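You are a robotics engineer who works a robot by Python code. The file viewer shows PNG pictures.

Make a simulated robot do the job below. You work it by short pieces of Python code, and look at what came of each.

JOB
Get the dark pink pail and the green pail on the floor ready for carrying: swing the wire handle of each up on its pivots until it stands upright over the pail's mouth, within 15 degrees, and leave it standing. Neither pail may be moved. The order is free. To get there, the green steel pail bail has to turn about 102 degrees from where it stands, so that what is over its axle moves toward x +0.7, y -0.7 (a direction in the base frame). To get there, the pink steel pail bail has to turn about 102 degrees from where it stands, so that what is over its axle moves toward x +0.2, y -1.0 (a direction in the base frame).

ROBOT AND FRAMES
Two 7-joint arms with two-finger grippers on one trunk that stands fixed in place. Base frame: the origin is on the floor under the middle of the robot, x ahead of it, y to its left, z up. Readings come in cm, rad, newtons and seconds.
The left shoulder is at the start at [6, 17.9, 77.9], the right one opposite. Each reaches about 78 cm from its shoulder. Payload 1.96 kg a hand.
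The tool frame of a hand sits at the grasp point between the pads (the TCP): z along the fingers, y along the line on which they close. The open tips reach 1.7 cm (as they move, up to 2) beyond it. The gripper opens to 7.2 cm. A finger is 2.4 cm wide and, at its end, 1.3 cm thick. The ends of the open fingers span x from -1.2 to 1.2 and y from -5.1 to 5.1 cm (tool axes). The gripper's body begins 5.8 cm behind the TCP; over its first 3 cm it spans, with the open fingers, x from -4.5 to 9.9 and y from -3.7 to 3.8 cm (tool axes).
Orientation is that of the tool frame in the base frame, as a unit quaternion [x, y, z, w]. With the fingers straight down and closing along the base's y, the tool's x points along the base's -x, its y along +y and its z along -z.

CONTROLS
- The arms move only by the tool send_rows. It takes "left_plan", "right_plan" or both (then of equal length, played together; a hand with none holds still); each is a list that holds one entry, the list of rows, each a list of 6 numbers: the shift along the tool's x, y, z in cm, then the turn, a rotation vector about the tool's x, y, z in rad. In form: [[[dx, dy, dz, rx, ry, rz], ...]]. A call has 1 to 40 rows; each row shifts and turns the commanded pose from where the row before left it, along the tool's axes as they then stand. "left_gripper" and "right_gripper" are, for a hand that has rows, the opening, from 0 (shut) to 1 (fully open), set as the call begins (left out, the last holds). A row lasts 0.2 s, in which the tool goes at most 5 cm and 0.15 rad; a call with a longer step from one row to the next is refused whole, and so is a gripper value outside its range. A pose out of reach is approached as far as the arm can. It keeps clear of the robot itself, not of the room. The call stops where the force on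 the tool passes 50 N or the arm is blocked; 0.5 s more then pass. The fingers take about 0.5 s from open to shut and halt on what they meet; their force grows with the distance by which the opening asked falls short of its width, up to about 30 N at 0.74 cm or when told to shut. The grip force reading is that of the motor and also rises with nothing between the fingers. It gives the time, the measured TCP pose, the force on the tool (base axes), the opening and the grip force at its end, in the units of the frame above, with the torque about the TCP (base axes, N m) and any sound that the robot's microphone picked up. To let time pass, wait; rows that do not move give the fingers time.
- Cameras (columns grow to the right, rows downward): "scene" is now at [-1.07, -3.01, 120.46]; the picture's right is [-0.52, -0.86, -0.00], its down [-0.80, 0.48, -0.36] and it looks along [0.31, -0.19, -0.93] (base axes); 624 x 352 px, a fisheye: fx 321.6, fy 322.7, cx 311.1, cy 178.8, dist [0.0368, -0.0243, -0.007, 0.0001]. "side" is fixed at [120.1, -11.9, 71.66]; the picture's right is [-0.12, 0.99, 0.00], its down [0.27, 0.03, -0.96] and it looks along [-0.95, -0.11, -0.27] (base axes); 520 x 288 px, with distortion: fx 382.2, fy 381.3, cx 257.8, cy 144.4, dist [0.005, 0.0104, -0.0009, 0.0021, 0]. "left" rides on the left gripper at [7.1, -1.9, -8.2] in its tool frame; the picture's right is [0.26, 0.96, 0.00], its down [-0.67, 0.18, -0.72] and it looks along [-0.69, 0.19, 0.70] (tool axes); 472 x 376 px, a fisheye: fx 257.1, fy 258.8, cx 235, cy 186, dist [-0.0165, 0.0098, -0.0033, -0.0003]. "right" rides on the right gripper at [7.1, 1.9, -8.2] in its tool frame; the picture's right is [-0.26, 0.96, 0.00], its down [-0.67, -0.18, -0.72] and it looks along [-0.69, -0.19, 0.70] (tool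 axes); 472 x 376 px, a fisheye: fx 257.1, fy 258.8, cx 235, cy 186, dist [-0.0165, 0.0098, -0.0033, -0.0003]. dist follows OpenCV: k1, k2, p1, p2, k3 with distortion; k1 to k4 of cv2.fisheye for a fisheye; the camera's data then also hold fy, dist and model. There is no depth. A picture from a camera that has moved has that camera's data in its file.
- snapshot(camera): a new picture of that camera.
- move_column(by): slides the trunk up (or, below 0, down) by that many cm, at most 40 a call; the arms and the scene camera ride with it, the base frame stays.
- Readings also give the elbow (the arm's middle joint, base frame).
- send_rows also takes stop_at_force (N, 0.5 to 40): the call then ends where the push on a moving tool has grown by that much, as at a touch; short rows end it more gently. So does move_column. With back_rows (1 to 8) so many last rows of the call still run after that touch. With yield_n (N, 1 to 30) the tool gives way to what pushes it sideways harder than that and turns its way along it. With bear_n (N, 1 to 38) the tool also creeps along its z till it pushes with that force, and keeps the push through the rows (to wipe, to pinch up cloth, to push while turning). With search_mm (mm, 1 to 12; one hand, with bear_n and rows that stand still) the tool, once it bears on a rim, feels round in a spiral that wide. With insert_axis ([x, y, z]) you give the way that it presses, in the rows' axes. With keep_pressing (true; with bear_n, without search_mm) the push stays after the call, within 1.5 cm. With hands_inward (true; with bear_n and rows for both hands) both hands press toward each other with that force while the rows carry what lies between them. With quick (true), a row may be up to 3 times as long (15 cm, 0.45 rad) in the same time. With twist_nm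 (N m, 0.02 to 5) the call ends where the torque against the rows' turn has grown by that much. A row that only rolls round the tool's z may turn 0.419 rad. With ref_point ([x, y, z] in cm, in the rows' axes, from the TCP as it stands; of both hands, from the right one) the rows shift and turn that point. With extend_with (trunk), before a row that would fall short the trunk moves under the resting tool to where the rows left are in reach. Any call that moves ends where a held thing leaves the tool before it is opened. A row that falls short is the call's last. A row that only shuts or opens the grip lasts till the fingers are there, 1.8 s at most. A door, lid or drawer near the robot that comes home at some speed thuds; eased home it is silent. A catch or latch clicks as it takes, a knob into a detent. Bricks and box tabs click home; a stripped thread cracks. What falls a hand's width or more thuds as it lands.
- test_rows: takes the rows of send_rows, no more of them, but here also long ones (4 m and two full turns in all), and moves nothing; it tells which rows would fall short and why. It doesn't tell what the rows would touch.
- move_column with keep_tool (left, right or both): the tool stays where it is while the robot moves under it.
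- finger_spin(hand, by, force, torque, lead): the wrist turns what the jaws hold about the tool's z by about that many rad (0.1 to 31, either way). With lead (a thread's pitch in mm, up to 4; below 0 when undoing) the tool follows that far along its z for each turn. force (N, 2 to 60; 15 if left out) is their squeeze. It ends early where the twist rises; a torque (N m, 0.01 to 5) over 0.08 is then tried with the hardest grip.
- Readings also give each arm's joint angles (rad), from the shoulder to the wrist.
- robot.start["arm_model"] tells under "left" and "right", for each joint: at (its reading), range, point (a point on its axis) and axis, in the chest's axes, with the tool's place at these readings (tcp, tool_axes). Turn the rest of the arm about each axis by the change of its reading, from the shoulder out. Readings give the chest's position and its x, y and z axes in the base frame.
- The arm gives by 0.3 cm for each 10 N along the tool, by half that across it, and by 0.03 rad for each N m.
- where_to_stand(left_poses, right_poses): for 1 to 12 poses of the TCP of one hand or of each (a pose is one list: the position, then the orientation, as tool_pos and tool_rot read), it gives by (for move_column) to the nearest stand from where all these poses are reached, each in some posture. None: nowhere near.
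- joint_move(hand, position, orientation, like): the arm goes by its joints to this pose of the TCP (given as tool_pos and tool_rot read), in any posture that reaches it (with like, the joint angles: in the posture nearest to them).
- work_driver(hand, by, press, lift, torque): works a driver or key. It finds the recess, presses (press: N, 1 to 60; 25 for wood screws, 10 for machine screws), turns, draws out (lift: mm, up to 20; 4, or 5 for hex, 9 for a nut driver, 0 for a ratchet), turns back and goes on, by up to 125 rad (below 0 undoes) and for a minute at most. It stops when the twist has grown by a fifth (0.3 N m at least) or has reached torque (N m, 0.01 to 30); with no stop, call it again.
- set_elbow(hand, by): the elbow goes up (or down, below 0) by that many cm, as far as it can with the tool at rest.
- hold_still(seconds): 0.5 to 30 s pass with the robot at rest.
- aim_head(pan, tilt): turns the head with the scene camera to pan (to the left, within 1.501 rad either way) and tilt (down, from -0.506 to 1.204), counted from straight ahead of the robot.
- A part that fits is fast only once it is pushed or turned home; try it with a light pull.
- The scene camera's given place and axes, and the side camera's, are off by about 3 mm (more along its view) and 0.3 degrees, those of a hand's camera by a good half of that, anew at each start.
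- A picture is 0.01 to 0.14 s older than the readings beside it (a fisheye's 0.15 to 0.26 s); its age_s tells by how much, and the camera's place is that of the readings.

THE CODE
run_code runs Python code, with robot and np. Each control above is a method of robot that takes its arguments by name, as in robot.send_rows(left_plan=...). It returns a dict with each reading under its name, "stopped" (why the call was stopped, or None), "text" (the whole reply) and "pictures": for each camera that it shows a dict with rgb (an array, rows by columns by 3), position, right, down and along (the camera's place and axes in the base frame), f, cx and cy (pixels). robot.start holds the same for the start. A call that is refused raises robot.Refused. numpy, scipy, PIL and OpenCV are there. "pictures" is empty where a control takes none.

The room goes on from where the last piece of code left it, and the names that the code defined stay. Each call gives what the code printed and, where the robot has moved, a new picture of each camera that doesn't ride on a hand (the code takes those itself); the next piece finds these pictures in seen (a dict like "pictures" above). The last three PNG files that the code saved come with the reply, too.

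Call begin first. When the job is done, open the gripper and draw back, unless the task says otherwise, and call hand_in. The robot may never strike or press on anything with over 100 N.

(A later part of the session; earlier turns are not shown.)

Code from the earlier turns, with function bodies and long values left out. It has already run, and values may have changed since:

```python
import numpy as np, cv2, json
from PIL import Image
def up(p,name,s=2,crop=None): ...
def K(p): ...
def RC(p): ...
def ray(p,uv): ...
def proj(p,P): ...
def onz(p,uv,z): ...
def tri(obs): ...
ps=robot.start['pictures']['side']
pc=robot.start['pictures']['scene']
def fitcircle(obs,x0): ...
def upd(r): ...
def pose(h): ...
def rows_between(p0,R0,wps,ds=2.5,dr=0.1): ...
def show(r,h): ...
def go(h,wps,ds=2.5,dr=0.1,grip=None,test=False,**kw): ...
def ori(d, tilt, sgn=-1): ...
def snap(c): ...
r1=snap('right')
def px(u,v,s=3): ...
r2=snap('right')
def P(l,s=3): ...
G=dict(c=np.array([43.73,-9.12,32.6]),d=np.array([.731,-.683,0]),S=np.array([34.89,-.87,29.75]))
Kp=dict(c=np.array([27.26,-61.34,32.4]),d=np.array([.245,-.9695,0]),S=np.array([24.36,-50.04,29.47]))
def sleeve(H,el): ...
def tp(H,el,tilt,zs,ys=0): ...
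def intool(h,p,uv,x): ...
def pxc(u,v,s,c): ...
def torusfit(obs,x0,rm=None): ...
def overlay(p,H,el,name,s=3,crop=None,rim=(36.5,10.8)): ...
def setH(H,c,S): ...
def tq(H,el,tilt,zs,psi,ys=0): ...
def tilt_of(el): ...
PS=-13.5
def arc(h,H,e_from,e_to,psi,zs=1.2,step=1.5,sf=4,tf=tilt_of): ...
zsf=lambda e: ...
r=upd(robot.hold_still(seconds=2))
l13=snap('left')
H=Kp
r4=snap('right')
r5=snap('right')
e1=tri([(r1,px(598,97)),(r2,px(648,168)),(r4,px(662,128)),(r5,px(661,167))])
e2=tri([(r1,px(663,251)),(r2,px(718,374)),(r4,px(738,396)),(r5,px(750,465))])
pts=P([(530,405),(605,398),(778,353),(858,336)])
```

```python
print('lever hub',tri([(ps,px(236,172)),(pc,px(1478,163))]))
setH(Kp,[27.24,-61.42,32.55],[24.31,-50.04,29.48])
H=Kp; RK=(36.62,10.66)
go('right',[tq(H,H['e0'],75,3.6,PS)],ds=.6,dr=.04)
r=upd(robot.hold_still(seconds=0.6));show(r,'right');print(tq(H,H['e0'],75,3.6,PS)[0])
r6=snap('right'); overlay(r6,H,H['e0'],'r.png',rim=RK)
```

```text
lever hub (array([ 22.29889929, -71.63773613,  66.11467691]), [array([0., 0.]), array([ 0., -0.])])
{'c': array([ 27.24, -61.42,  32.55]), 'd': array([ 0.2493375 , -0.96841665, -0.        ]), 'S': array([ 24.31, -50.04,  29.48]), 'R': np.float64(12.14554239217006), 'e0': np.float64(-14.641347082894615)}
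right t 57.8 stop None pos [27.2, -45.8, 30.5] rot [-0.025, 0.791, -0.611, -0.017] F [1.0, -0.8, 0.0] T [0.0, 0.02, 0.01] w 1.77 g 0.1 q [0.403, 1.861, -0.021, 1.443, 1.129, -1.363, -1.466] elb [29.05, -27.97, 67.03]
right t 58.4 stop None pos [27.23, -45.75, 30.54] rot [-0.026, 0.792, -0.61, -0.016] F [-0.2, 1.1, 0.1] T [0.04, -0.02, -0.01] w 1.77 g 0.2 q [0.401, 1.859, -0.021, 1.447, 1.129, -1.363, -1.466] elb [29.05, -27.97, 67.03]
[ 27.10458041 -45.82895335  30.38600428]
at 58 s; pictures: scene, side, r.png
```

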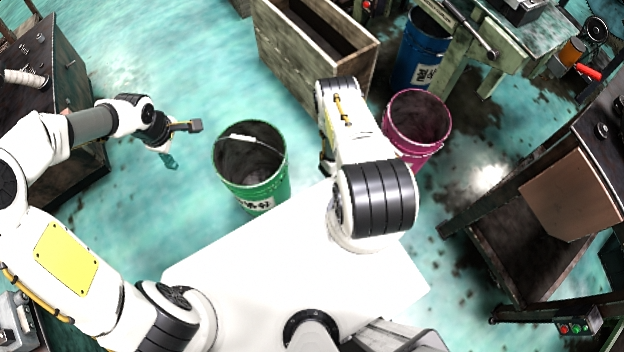

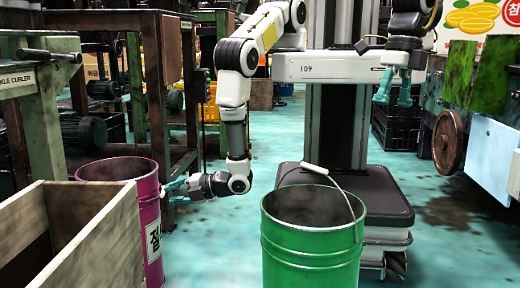

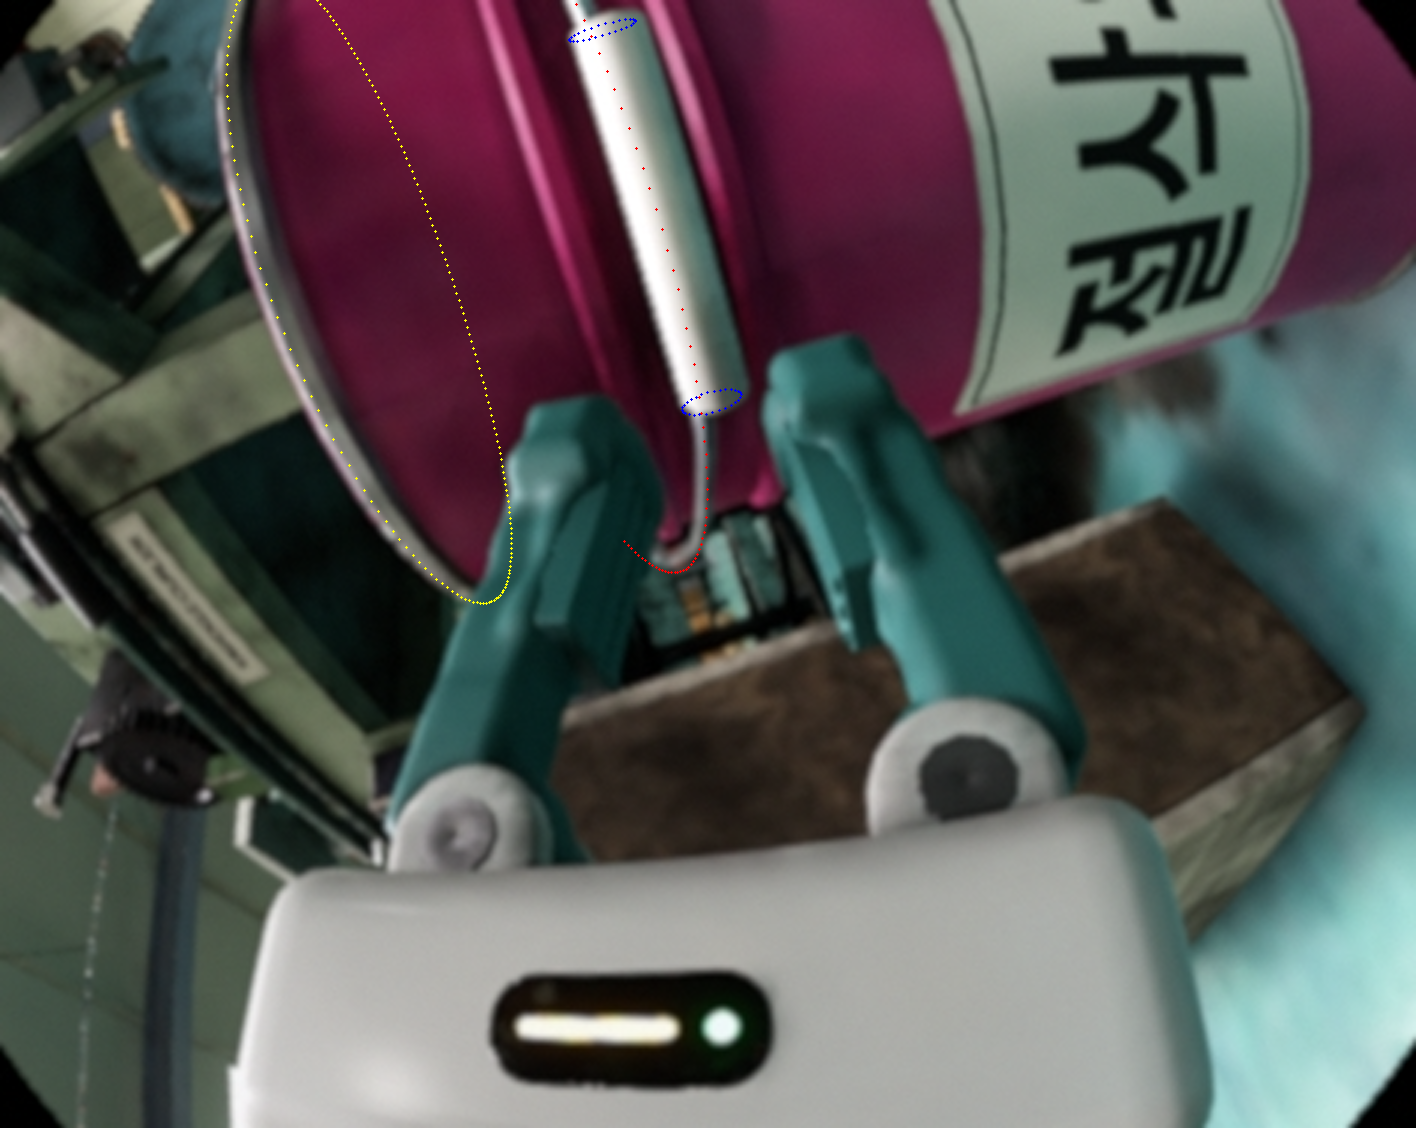

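```python
go('right',[tq(H,H['e0'],75,1.3,PS)],ds=.25,dr=.04,stop_at_force=2.5)
r=upd(robot.hold_still(seconds=0.6));show(r,'right');print(tq(H,H['e0'],75,1.3,PS)[0])
r7=snap('right'); overlay(r7,H,H['e0'],'r.png',rim=RK,s=4,crop=(100,0,380,240))
sc=snap('scene'); up(sc,'c.png',5,crop=(360,0,540,180))
print(onz(sc,[(493,54),(470,30),(445,4)],66.5))
```

```text
right t 60.9 stop None pos [26.88, -48.24, 29.79] rot [-0.027, 0.79, -0.613, -0.019] F [0.3, -0.1, 0.0] T [0.0, -0.01, -0.01] w 1.77 g 0.1 q [0.433, 1.894, -0.061, 1.372, 1.114, -1.321, -1.492] elb [27.91, -28.28, 66.01]
right t 61.5 stop None pos [26.89, -48.25, 29.8] rot [-0.027, 0.79, -0.613, -0.019] F [0.0, 0.5, 0.6] T [0.0, -0.03, -0.02] w 1.77 g 0.1 q [0.433, 1.894, -0.061, 1.372, 1.114, -1.321, -1.491] elb [27.91, -28.28, 66.01]
[ 27.12324419 -48.05484654  29.80716821]
[[ 22.02481837 -71.24932565  66.5       ]
 [ 31.18672491 -71.61055324  66.5       ]
 [ 42.21503989 -72.74476756  66.5       ]]
at 62 s; pictures: scene, side, r.png, c.png
```

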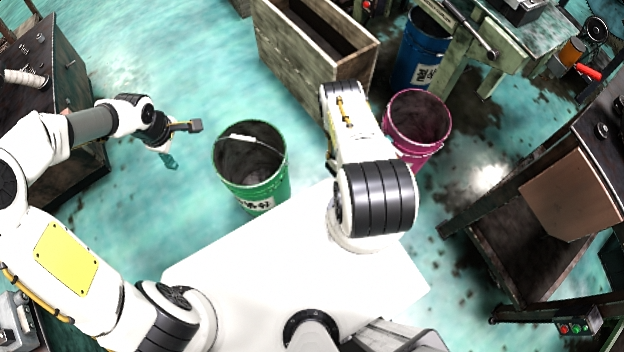

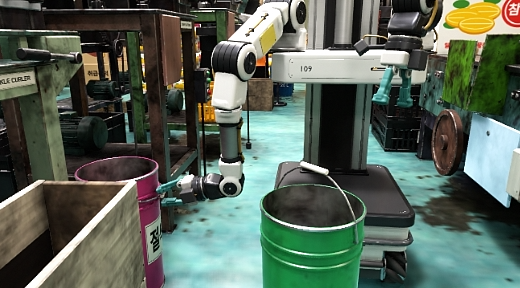

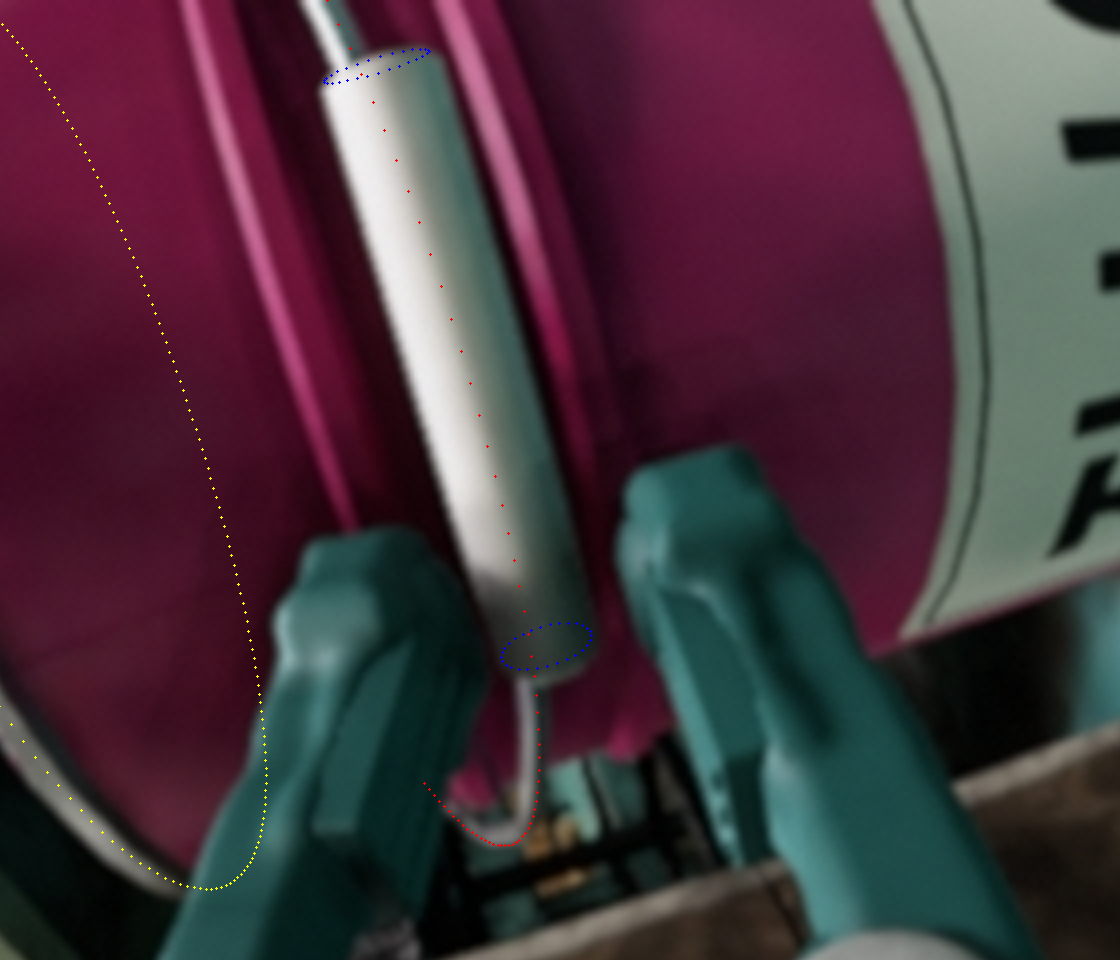

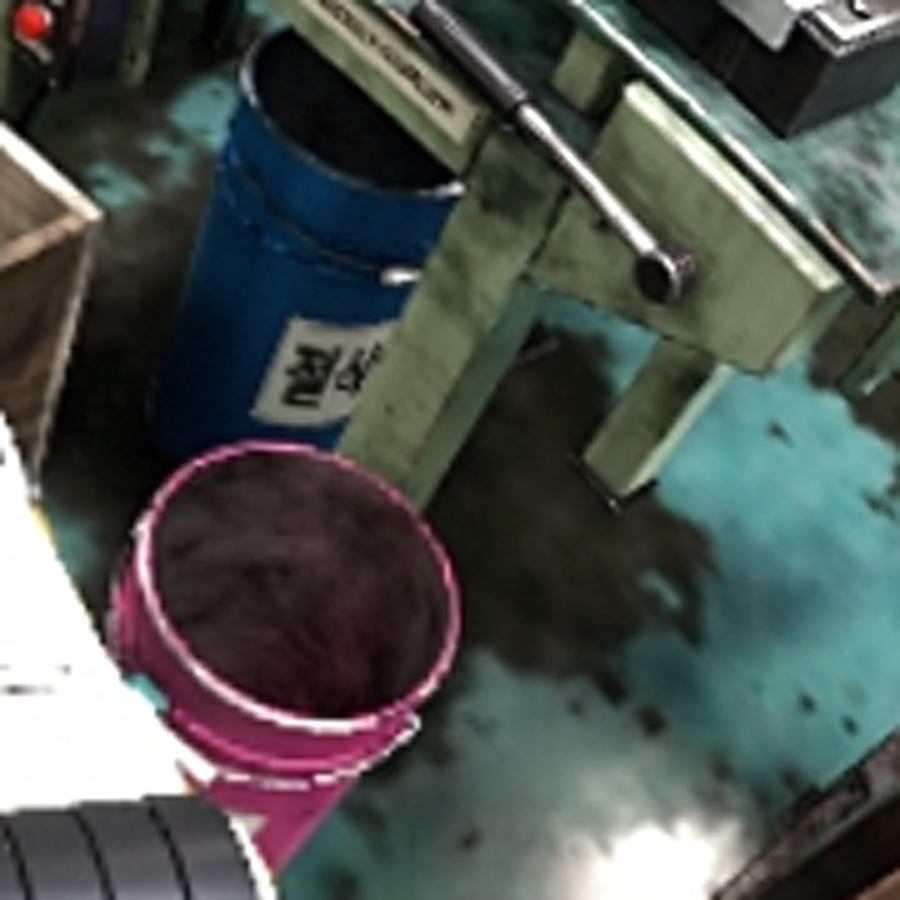

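```python
r=upd(robot.send_rows(right_plan=[[[0]*6]*4],right_gripper=0.175)); show(r,'right')
def rad(h,H): 
    p,R=pose(h); v=p-H['c']; print('dist',np.linalg.norm(v).round(2),'centre in tool',R.inv().apply(-v).round(2))
arc('right',H,H['e0'],-3,PS,zs=1.3,sf=3); rad('right',H)
if np.linalg.norm(pose('right')[0]-tq(H,-3,tilt_of(-3),1.3,PS)[0])<.5:
    arc('right',H,-3,7,PS,zs=1.3,step=1.2,sf=2.5); rad('right',H)
r8=snap('right'); overlay(r8,H,7,'r.png',rim=RK,s=4,crop=(100,0,380,240))
```

```text
right t 62.9 stop None pos [27.11, -48.08, 29.86] rot [-0.027, 0.79, -0.613, -0.019] F [-0.5, -0.2, 2.8] T [-0.04, -0.02, -0.01] w 1.24 g 1.6 q [0.433, 1.892, -0.063, 1.374, 1.114, -1.321, -1.492] elb [28.29, -28.43, 65.97]
right t 64.9 stop None pos [27.0, -47.64, 32.02] rot [-0.022, 0.763, -0.646, -0.006] F [-1.0, 0.4, -0.2] T [0.0, -0.01, 0.03] w 1.2 g 0.4 q [0.403, 1.868, -0.066, 1.431, 1.133, -1.41, -1.433] elb [28.53, -27.78, 66.72]
right t 65.5 stop None pos [26.96, -47.65, 32.01] rot [-0.022, 0.763, -0.646, -0.005] F [-0.7, 0.0, 0.5] T [0.02, -0.02, -0.01] w 1.2 g 0.6 q [0.403, 1.869, -0.068, 1.431, 1.133, -1.412, -1.433] elb [28.53, -27.78, 66.72]
want [ 27.02 -47.66  32.13]
dist 13.78 centre in tool [ 0.11 -2.81 13.49]
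right t 67.7 stop None pos [27.08, -47.7, 34.13] rot [-0.019, 0.757, -0.653, -0.008] F [0.6, 0.7, -0.1] T [0.04, 0.0, -0.03] w 1.2 g 0.5 q [0.414, 1.796, -0.058, 1.518, 1.127, -1.445, -1.422] elb [29.16, -28.35, 68.37]
right t 68.3 stop None pos [27.08, -47.71, 34.14] rot [-0.019, 0.757, -0.653, -0.008] F [0.3, 0.1, -0.9] T [-0.01, -0.03, 0.0] w 1.2 g 0.6 q [0.414, 1.796, -0.058, 1.517, 1.127, -1.445, -1.422] elb [29.16, -28.35, 68.37]
want [ 27.04 -47.73  34.22]
dist 13.8 centre in tool [ 0.03 -0.44 13.8 ]
at 68 s; pictures: scene, side, r.png
```

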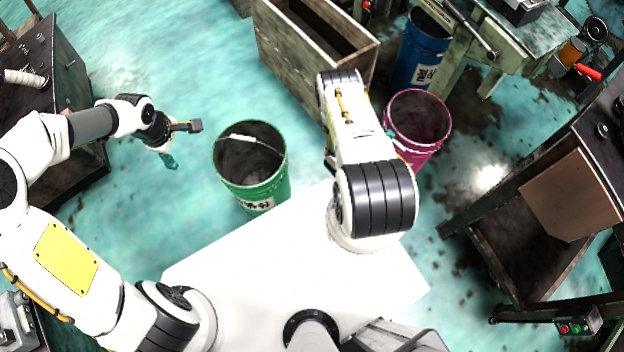

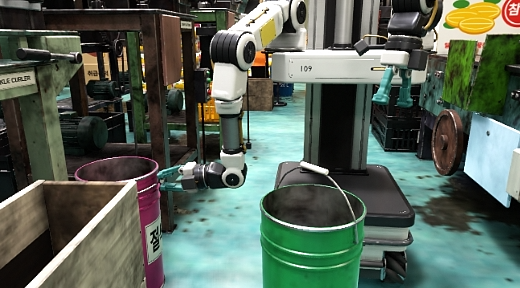

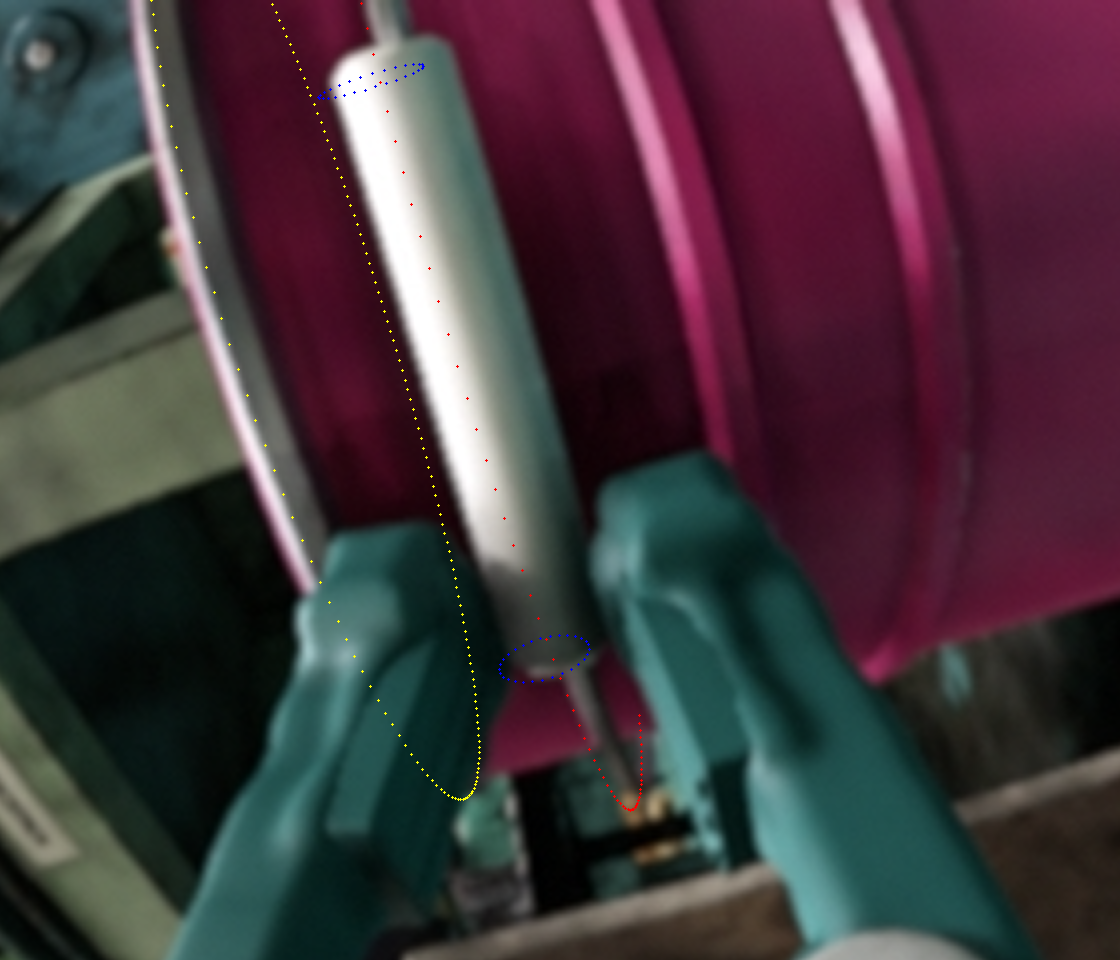

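```python
arc('right',H,7,21,PS,zs=1.3,step=.8,sf=2.5); rad('right',H)
r9=snap('right'); overlay(r9,H,21,'r.png',rim=RK,s=4,crop=(100,0,380,240))
```

```text
right t 72.3 stop None pos [27.17, -48.5, 37.41] rot [-0.037, 0.821, -0.57, -0.026] F [-0.2, 0.1, -0.1] T [0.02, 0.02, 0.02] w 1.2 g 0.4 q [0.457, 1.534, -0.068, 1.792, 1.035, -1.244, -1.452] elb [30.29, -29.81, 75.17]
right t 72.9 stop None pos [27.17, -48.5, 37.4] rot [-0.037, 0.82, -0.57, -0.026] F [-0.3, 0.0, 0.0] T [-0.03, -0.01, -0.04] w 1.2 g 0.3 q [0.457, 1.534, -0.068, 1.791, 1.037, -1.244, -1.454] elb [30.29, -29.81, 75.17]
want [ 27.24 -48.49  37.36]
dist 13.8 centre in tool [-0.08  0.04 13.8 ]
at 73 s; pictures: scene, side, r.png
```

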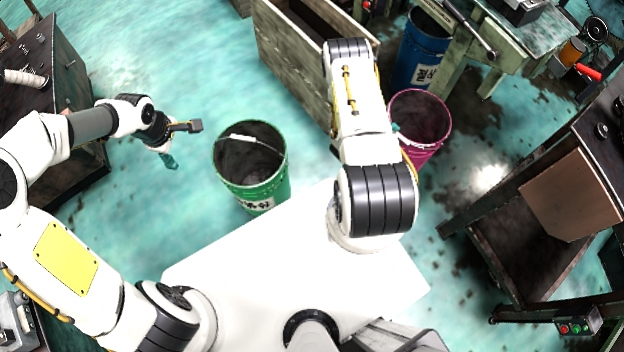

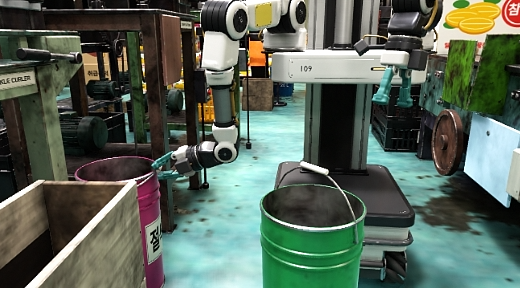

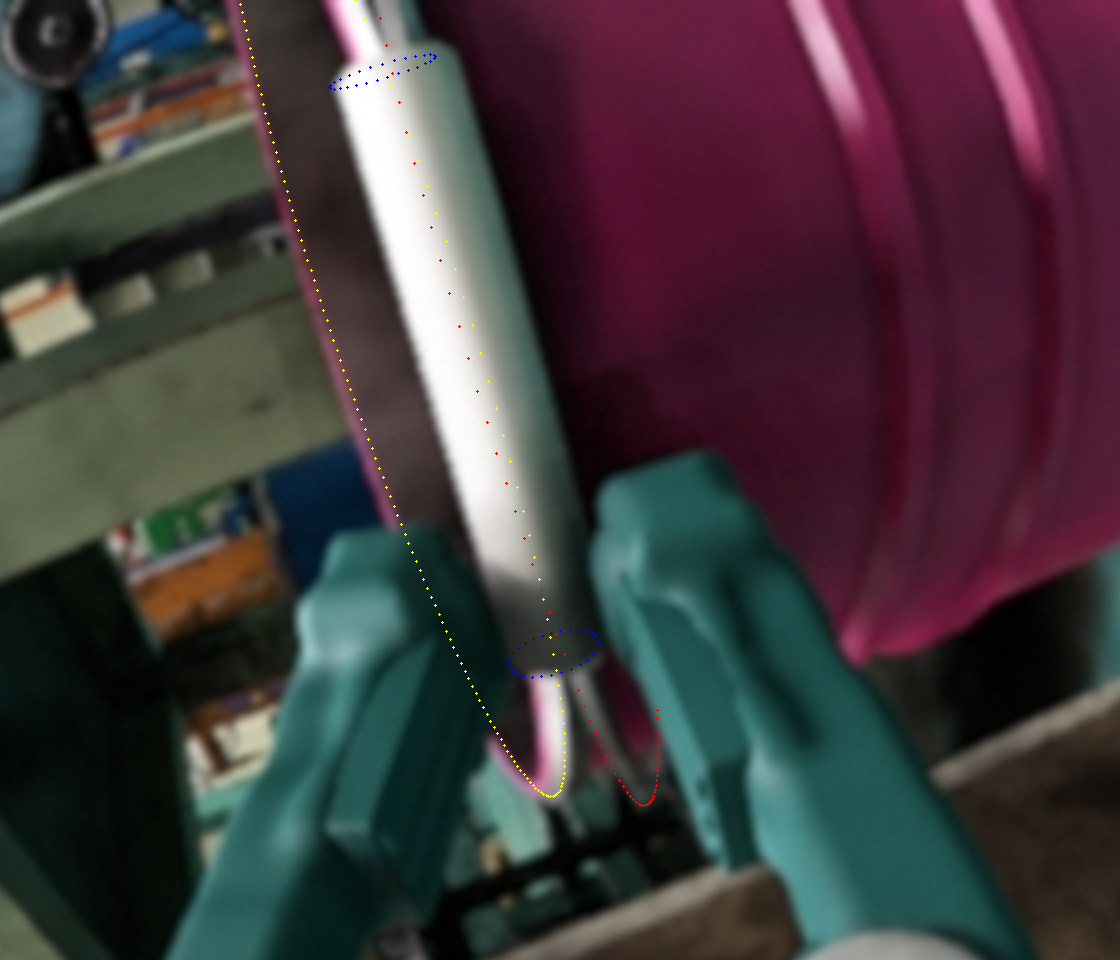

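```python
zsk=lambda e: float(np.interp(e,[36,50],[1.3,0.85]))
tfk=lambda el: float(np.interp(el,[-15,-5,5,10,35,60,90],[75,80,82,80,55,38,22]))
arc('right',H,21,35,PS,zs=1.3,step=.9,sf=2.5); rad('right',H)
if np.linalg.norm(pose('right')[0]-tq(H,35,55,1.3,PS)[0])<.4:
    arc('right',H,35,60,PS,zs=zsk,step=2,sf=3,tf=tfk)
r10=snap('right'); overlay(r10,H,60,'r.png',rim=RK)
```

```text
right t 76.6 stop None pos [27.64, -49.99, 40.25] rot [-0.055, 0.881, -0.468, -0.044] F [0.5, 0.3, 0.3] T [-0.01, -0.02, 0.0] w 1.2 g 0.1 q [0.548, 1.272, -0.073, 1.958, 0.951, -0.967, -1.592] elb [28.82, -32.19, 82.02]
right t 77.2 stop None pos [27.63, -50.0, 40.24] rot [-0.055, 0.881, -0.468, -0.044] F [0.2, 0.4, -0.7] T [-0.02, 0.0, 0.02] w 1.2 g 0.3 q [0.548, 1.274, -0.075, 1.957, 0.951, -0.969, -1.592] elb [28.82, -32.28, 82.12]
want [ 27.62 -49.98  40.24]
dist 13.77 centre in tool [3.000e-02 1.000e-02 1.377e+01]
right t 81.1 stop None pos [28.62, -54.11, 43.5] rot [-0.081, 0.936, -0.334, -0.071] F [0.7, 0.6, -0.4] T [0.02, 0.03, -0.03] w 1.2 g 0.0 q [0.63, 1.049, -0.162, 1.92, 1.115, -0.487, -2.011] elb [25.84, -33.07, 88.18]
right t 81.7 stop None pos [28.59, -54.1, 43.48] rot [-0.081, 0.936, -0.334, -0.071] F [-0.4, 0.9, -0.9] T [-0.01, 0.02, 0.01] w 1.2 g 0.0 q [0.63, 1.049, -0.162, 1.922, 1.114, -0.489, -2.009] elb [26.06, -33.07, 87.82]
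want [ 28.61 -54.27  43.72]
at 82 s; pictures: scene, side, r.png
```

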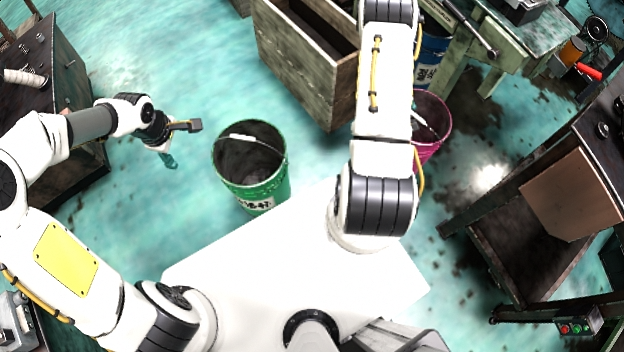

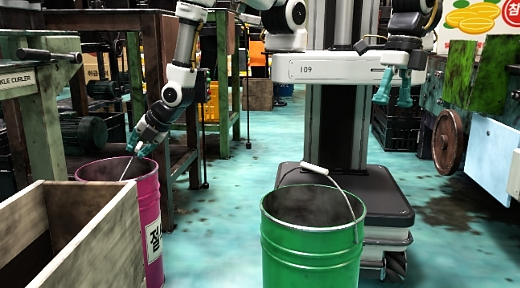

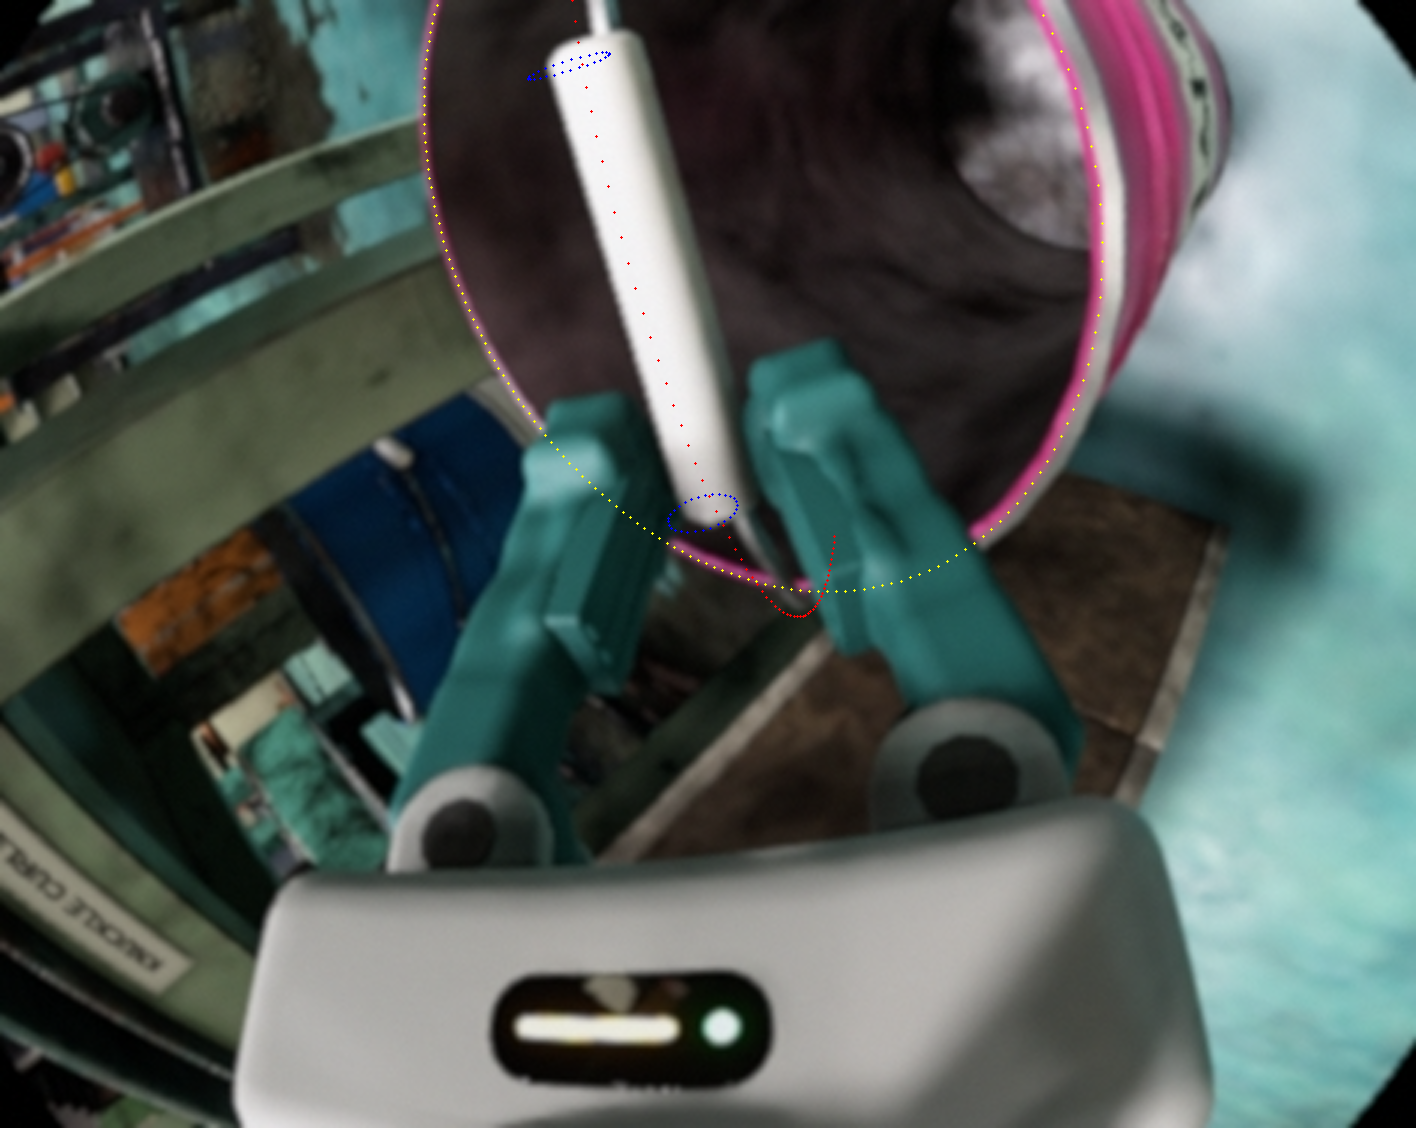

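```python
arc('right',H,60,90,PS,zs=zsk,step=2,sf=3,tf=tfk)
r11=snap('right'); overlay(r11,H,90,'r.png',rim=RK)
overlay(snap('side'),H,90,'s.png',s=7,crop=(50,100,190,230),rim=RK)
```

```text
right t 86.5 stop None pos [30.17, -60.55, 45.64] rot [-0.099, 0.97, -0.204, -0.092] F [-0.2, 0.2, 0.0] T [-0.01, 0.0, -0.02] w 1.2 g 0.0 q [0.297, 1.316, -0.822, 1.562, 0.949, 0.433, -1.609] elb [30.9, -28.11, 82.21]
right t 87.1 stop None pos [30.18, -60.55, 45.65] rot [-0.1, 0.97, -0.204, -0.092] F [0.4, 0.1, 0.6] T [-0.05, 0.0, 0.03] w 1.2 g 0.0 q [0.297, 1.316, -0.822, 1.562, 0.949, 0.433, -1.609] elb [30.9, -28.11, 82.21]
want [ 30.18 -60.34  45.46]
at 87 s; pictures: scene, side, r.png, s.png
```

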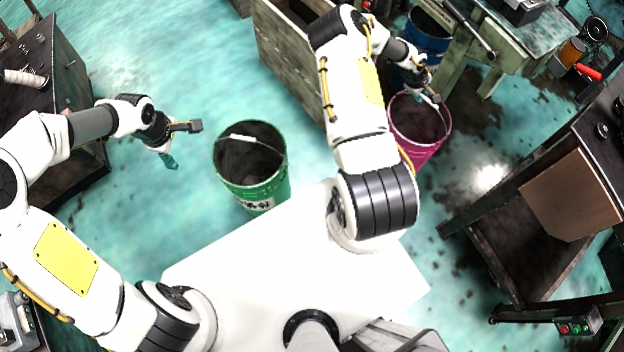

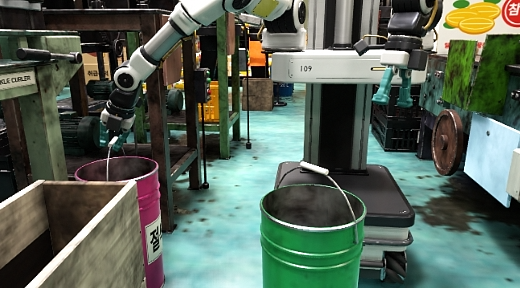

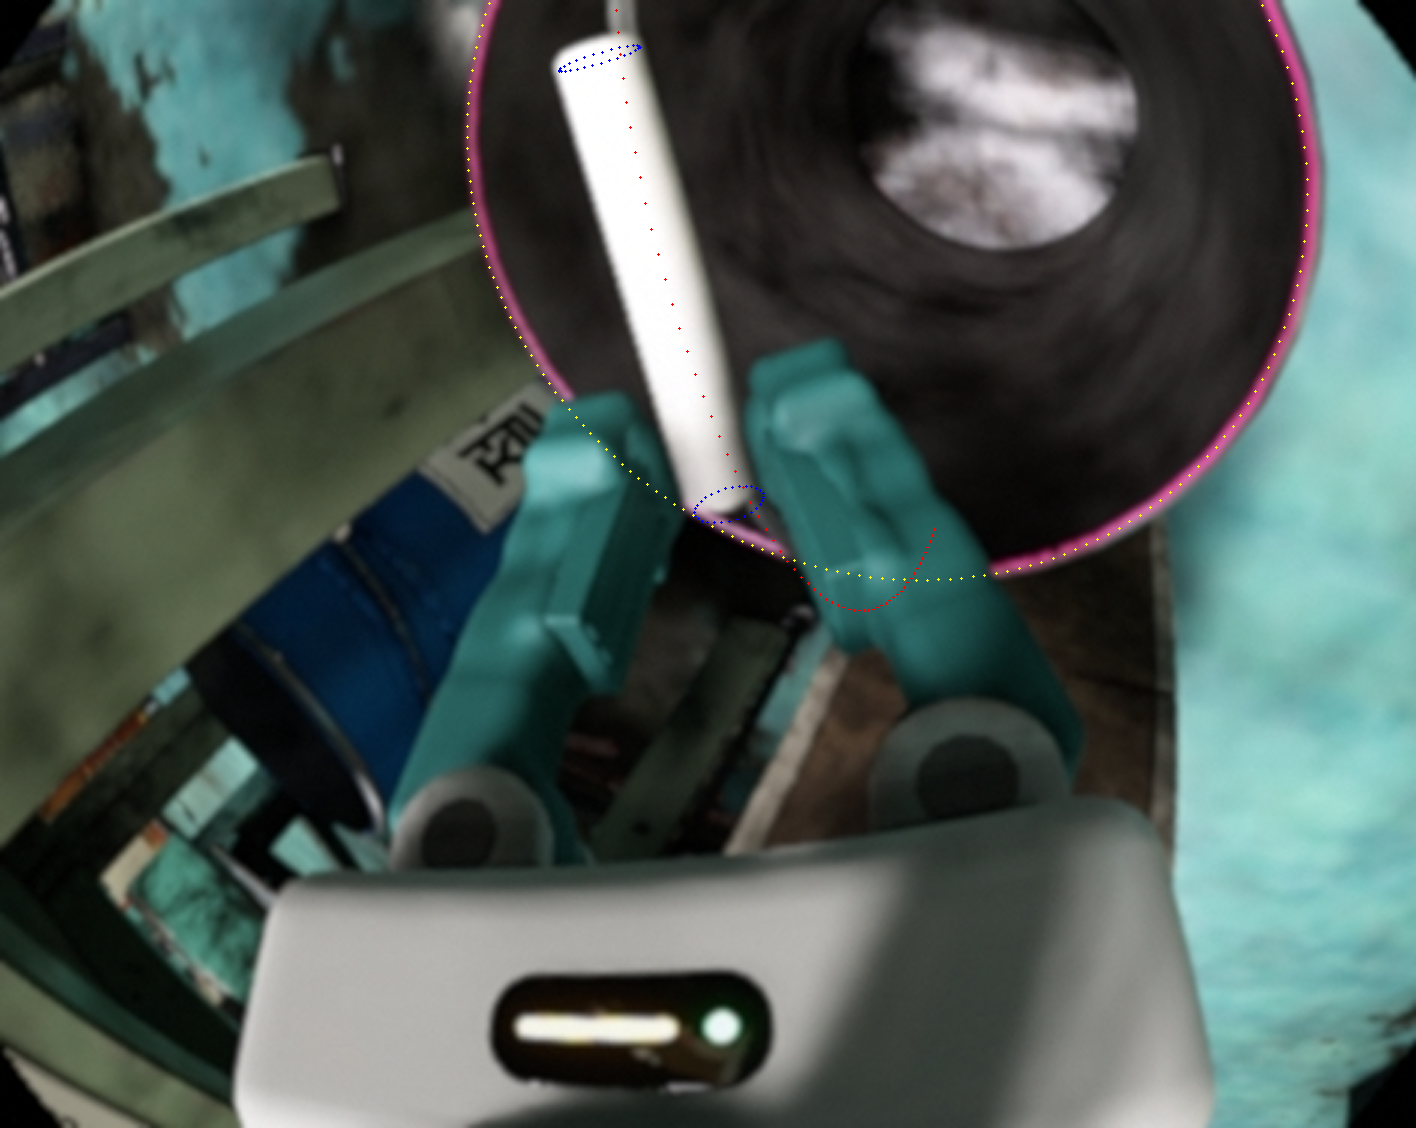

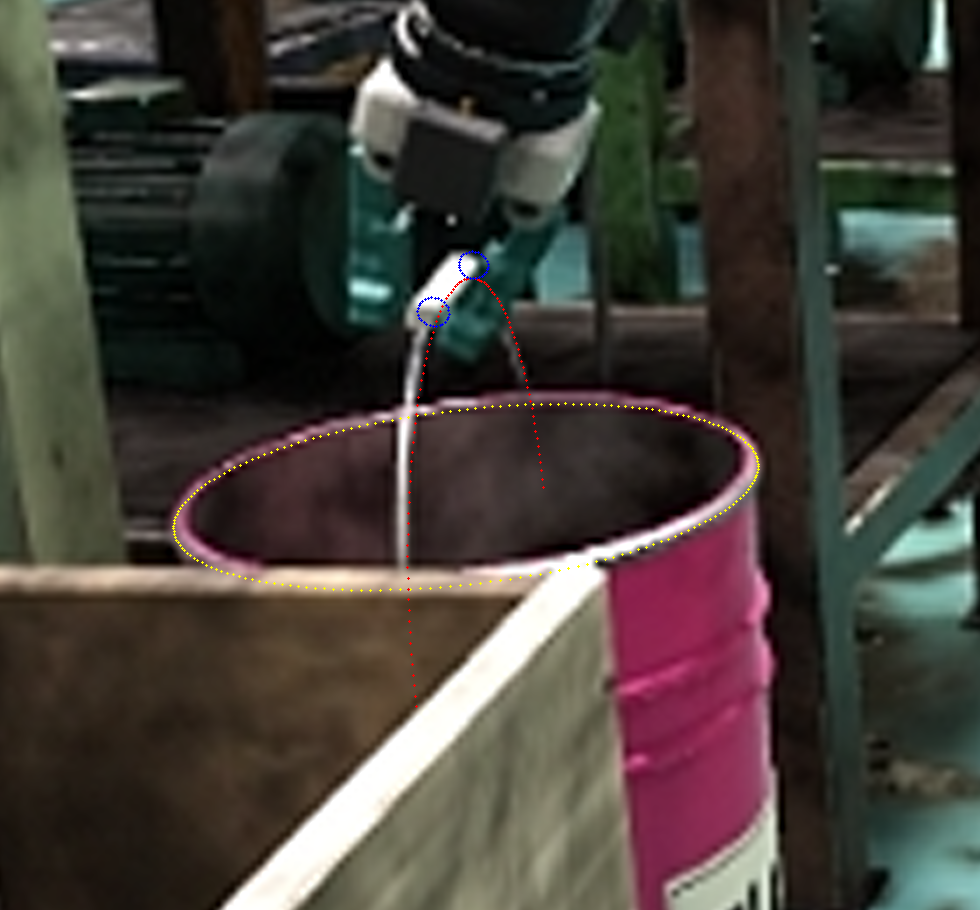

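```python
r=upd(robot.send_rows(right_plan=[[[0]*6]*4],right_gripper=0.45)); show(r,'right')
r=upd(robot.hold_still(seconds=2));show(r,'right')
r12=snap('right'); overlay(r12,H,90,'r.png',rim=RK,s=2)
```

```text
right t 88.5 stop None pos [30.3, -60.51, 45.68] rot [-0.1, 0.97, -0.203, -0.093] F [0.0, 0.3, 0.2] T [-0.01, 0.02, 0.03] w 3.22 g 0.0 q [0.298, 1.319, -0.826, 1.557, 0.948, 0.436, -1.606] elb [31.02, -28.34, 82.37]
right t 90.5 stop None pos [30.3, -60.51, 45.68] rot [-0.1, 0.97, -0.203, -0.093] F [1.0, -0.6, -0.4] T [-0.01, 0.03, 0.02] w 3.22 g 0.0 q [0.298, 1.319, -0.826, 1.557, 0.948, 0.436, -1.606] elb [31.02, -28.34, 82.37]
at 91 s; pictures: scene, side, r.png
```

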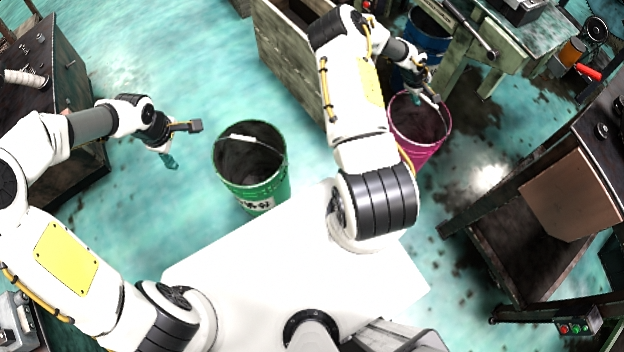

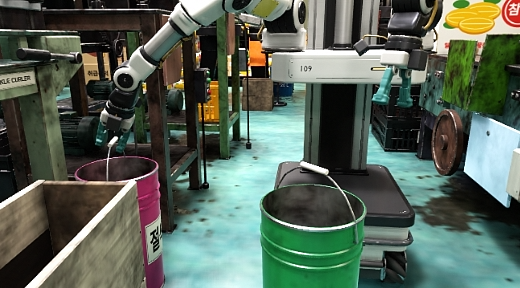

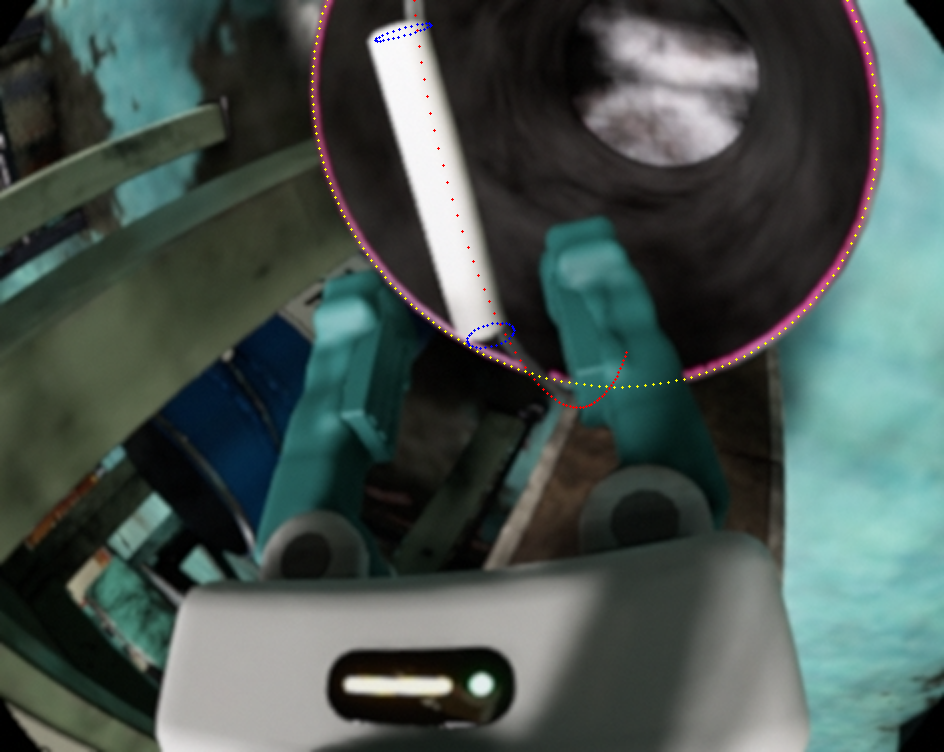

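```python
go('right',[tq(H,90,22,9,PS)],ds=1)
go('right',[([29,-42,60],ori(H['d'],10))],ds=2,grip=1.0)
r=upd(robot.hold_still(seconds=8));show(r,'right');show(r,'left')
rf=snap('right');sf=snap('side');cf=snap('scene')
overlay(rf,Kp,90,'a.png',rim=RK,s=2); overlay(cf,G,90,'b.png',rim=(36.68,10.74),s=6,crop=(190,100,315,225))
a=Image.open('a.png');b=Image.open('b.png');o=Image.new('RGB',(a.width+b.width,a.height));o.paste(a,(0,0));o.paste(b,(a.width,0));o.save('ab.png')
bl=(0.5*sf['rgb']+0.5*ps['rgb']).astype(np.uint8); up(bl,'blend.png',4,crop=(50,120,400,288))
up(sf,'sf.png',4,crop=(50,120,400,288))
```

```text
right t 92.9 stop None pos [31.16, -56.94, 52.75] rot [-0.099, 0.971, -0.2, -0.089] F [-0.1, 0.1, -0.1] T [-0.01, 0.03, -0.01] w 3.22 g 0.1 q [0.124, 1.112, -0.925, 1.761, 0.862, 0.501, -1.569] elb [30.74, -23.72, 88.05]
right t 95.3 stop None pos [28.93, -42.12, 59.85] rot [-0.128, 0.988, -0.089, 0.011] F [0.2, 0.1, -0.5] T [-0.05, 0.02, 0.02] w 7.19 g 0.0 q [-0.248, 0.52, -1.079, 2.302, 0.747, 0.536, -1.635] elb [20.97, -17.29, 100.54]
right t 103.3 stop None pos [28.93, -42.14, 59.85] rot [-0.128, 0.988, -0.088, 0.012] F [0.7, 0.3, 0.2] T [-0.03, 0.0, 0.0] w 7.19 g 0.0 q [-0.244, 0.52, -1.077, 2.3, 0.747, 0.538, -1.637] elb [20.97, -17.29, 100.54]
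left t 103.3 stop None pos [41.98, 6.14, 59.81] rot [-0.396, 0.914, -0.079, 0.034] F [-0.7, -0.9, 1.0] T [-0.01, -0.02, 0.0] w 7.16 g 0.1 q [0.44, 0.524, 0.796, 2.117, -0.559, 0.55, 1.539] elb [21.21, 22.32, 100.19]
at 103 s; pictures: scene, side, ab.png, blend.png, sf.png
```

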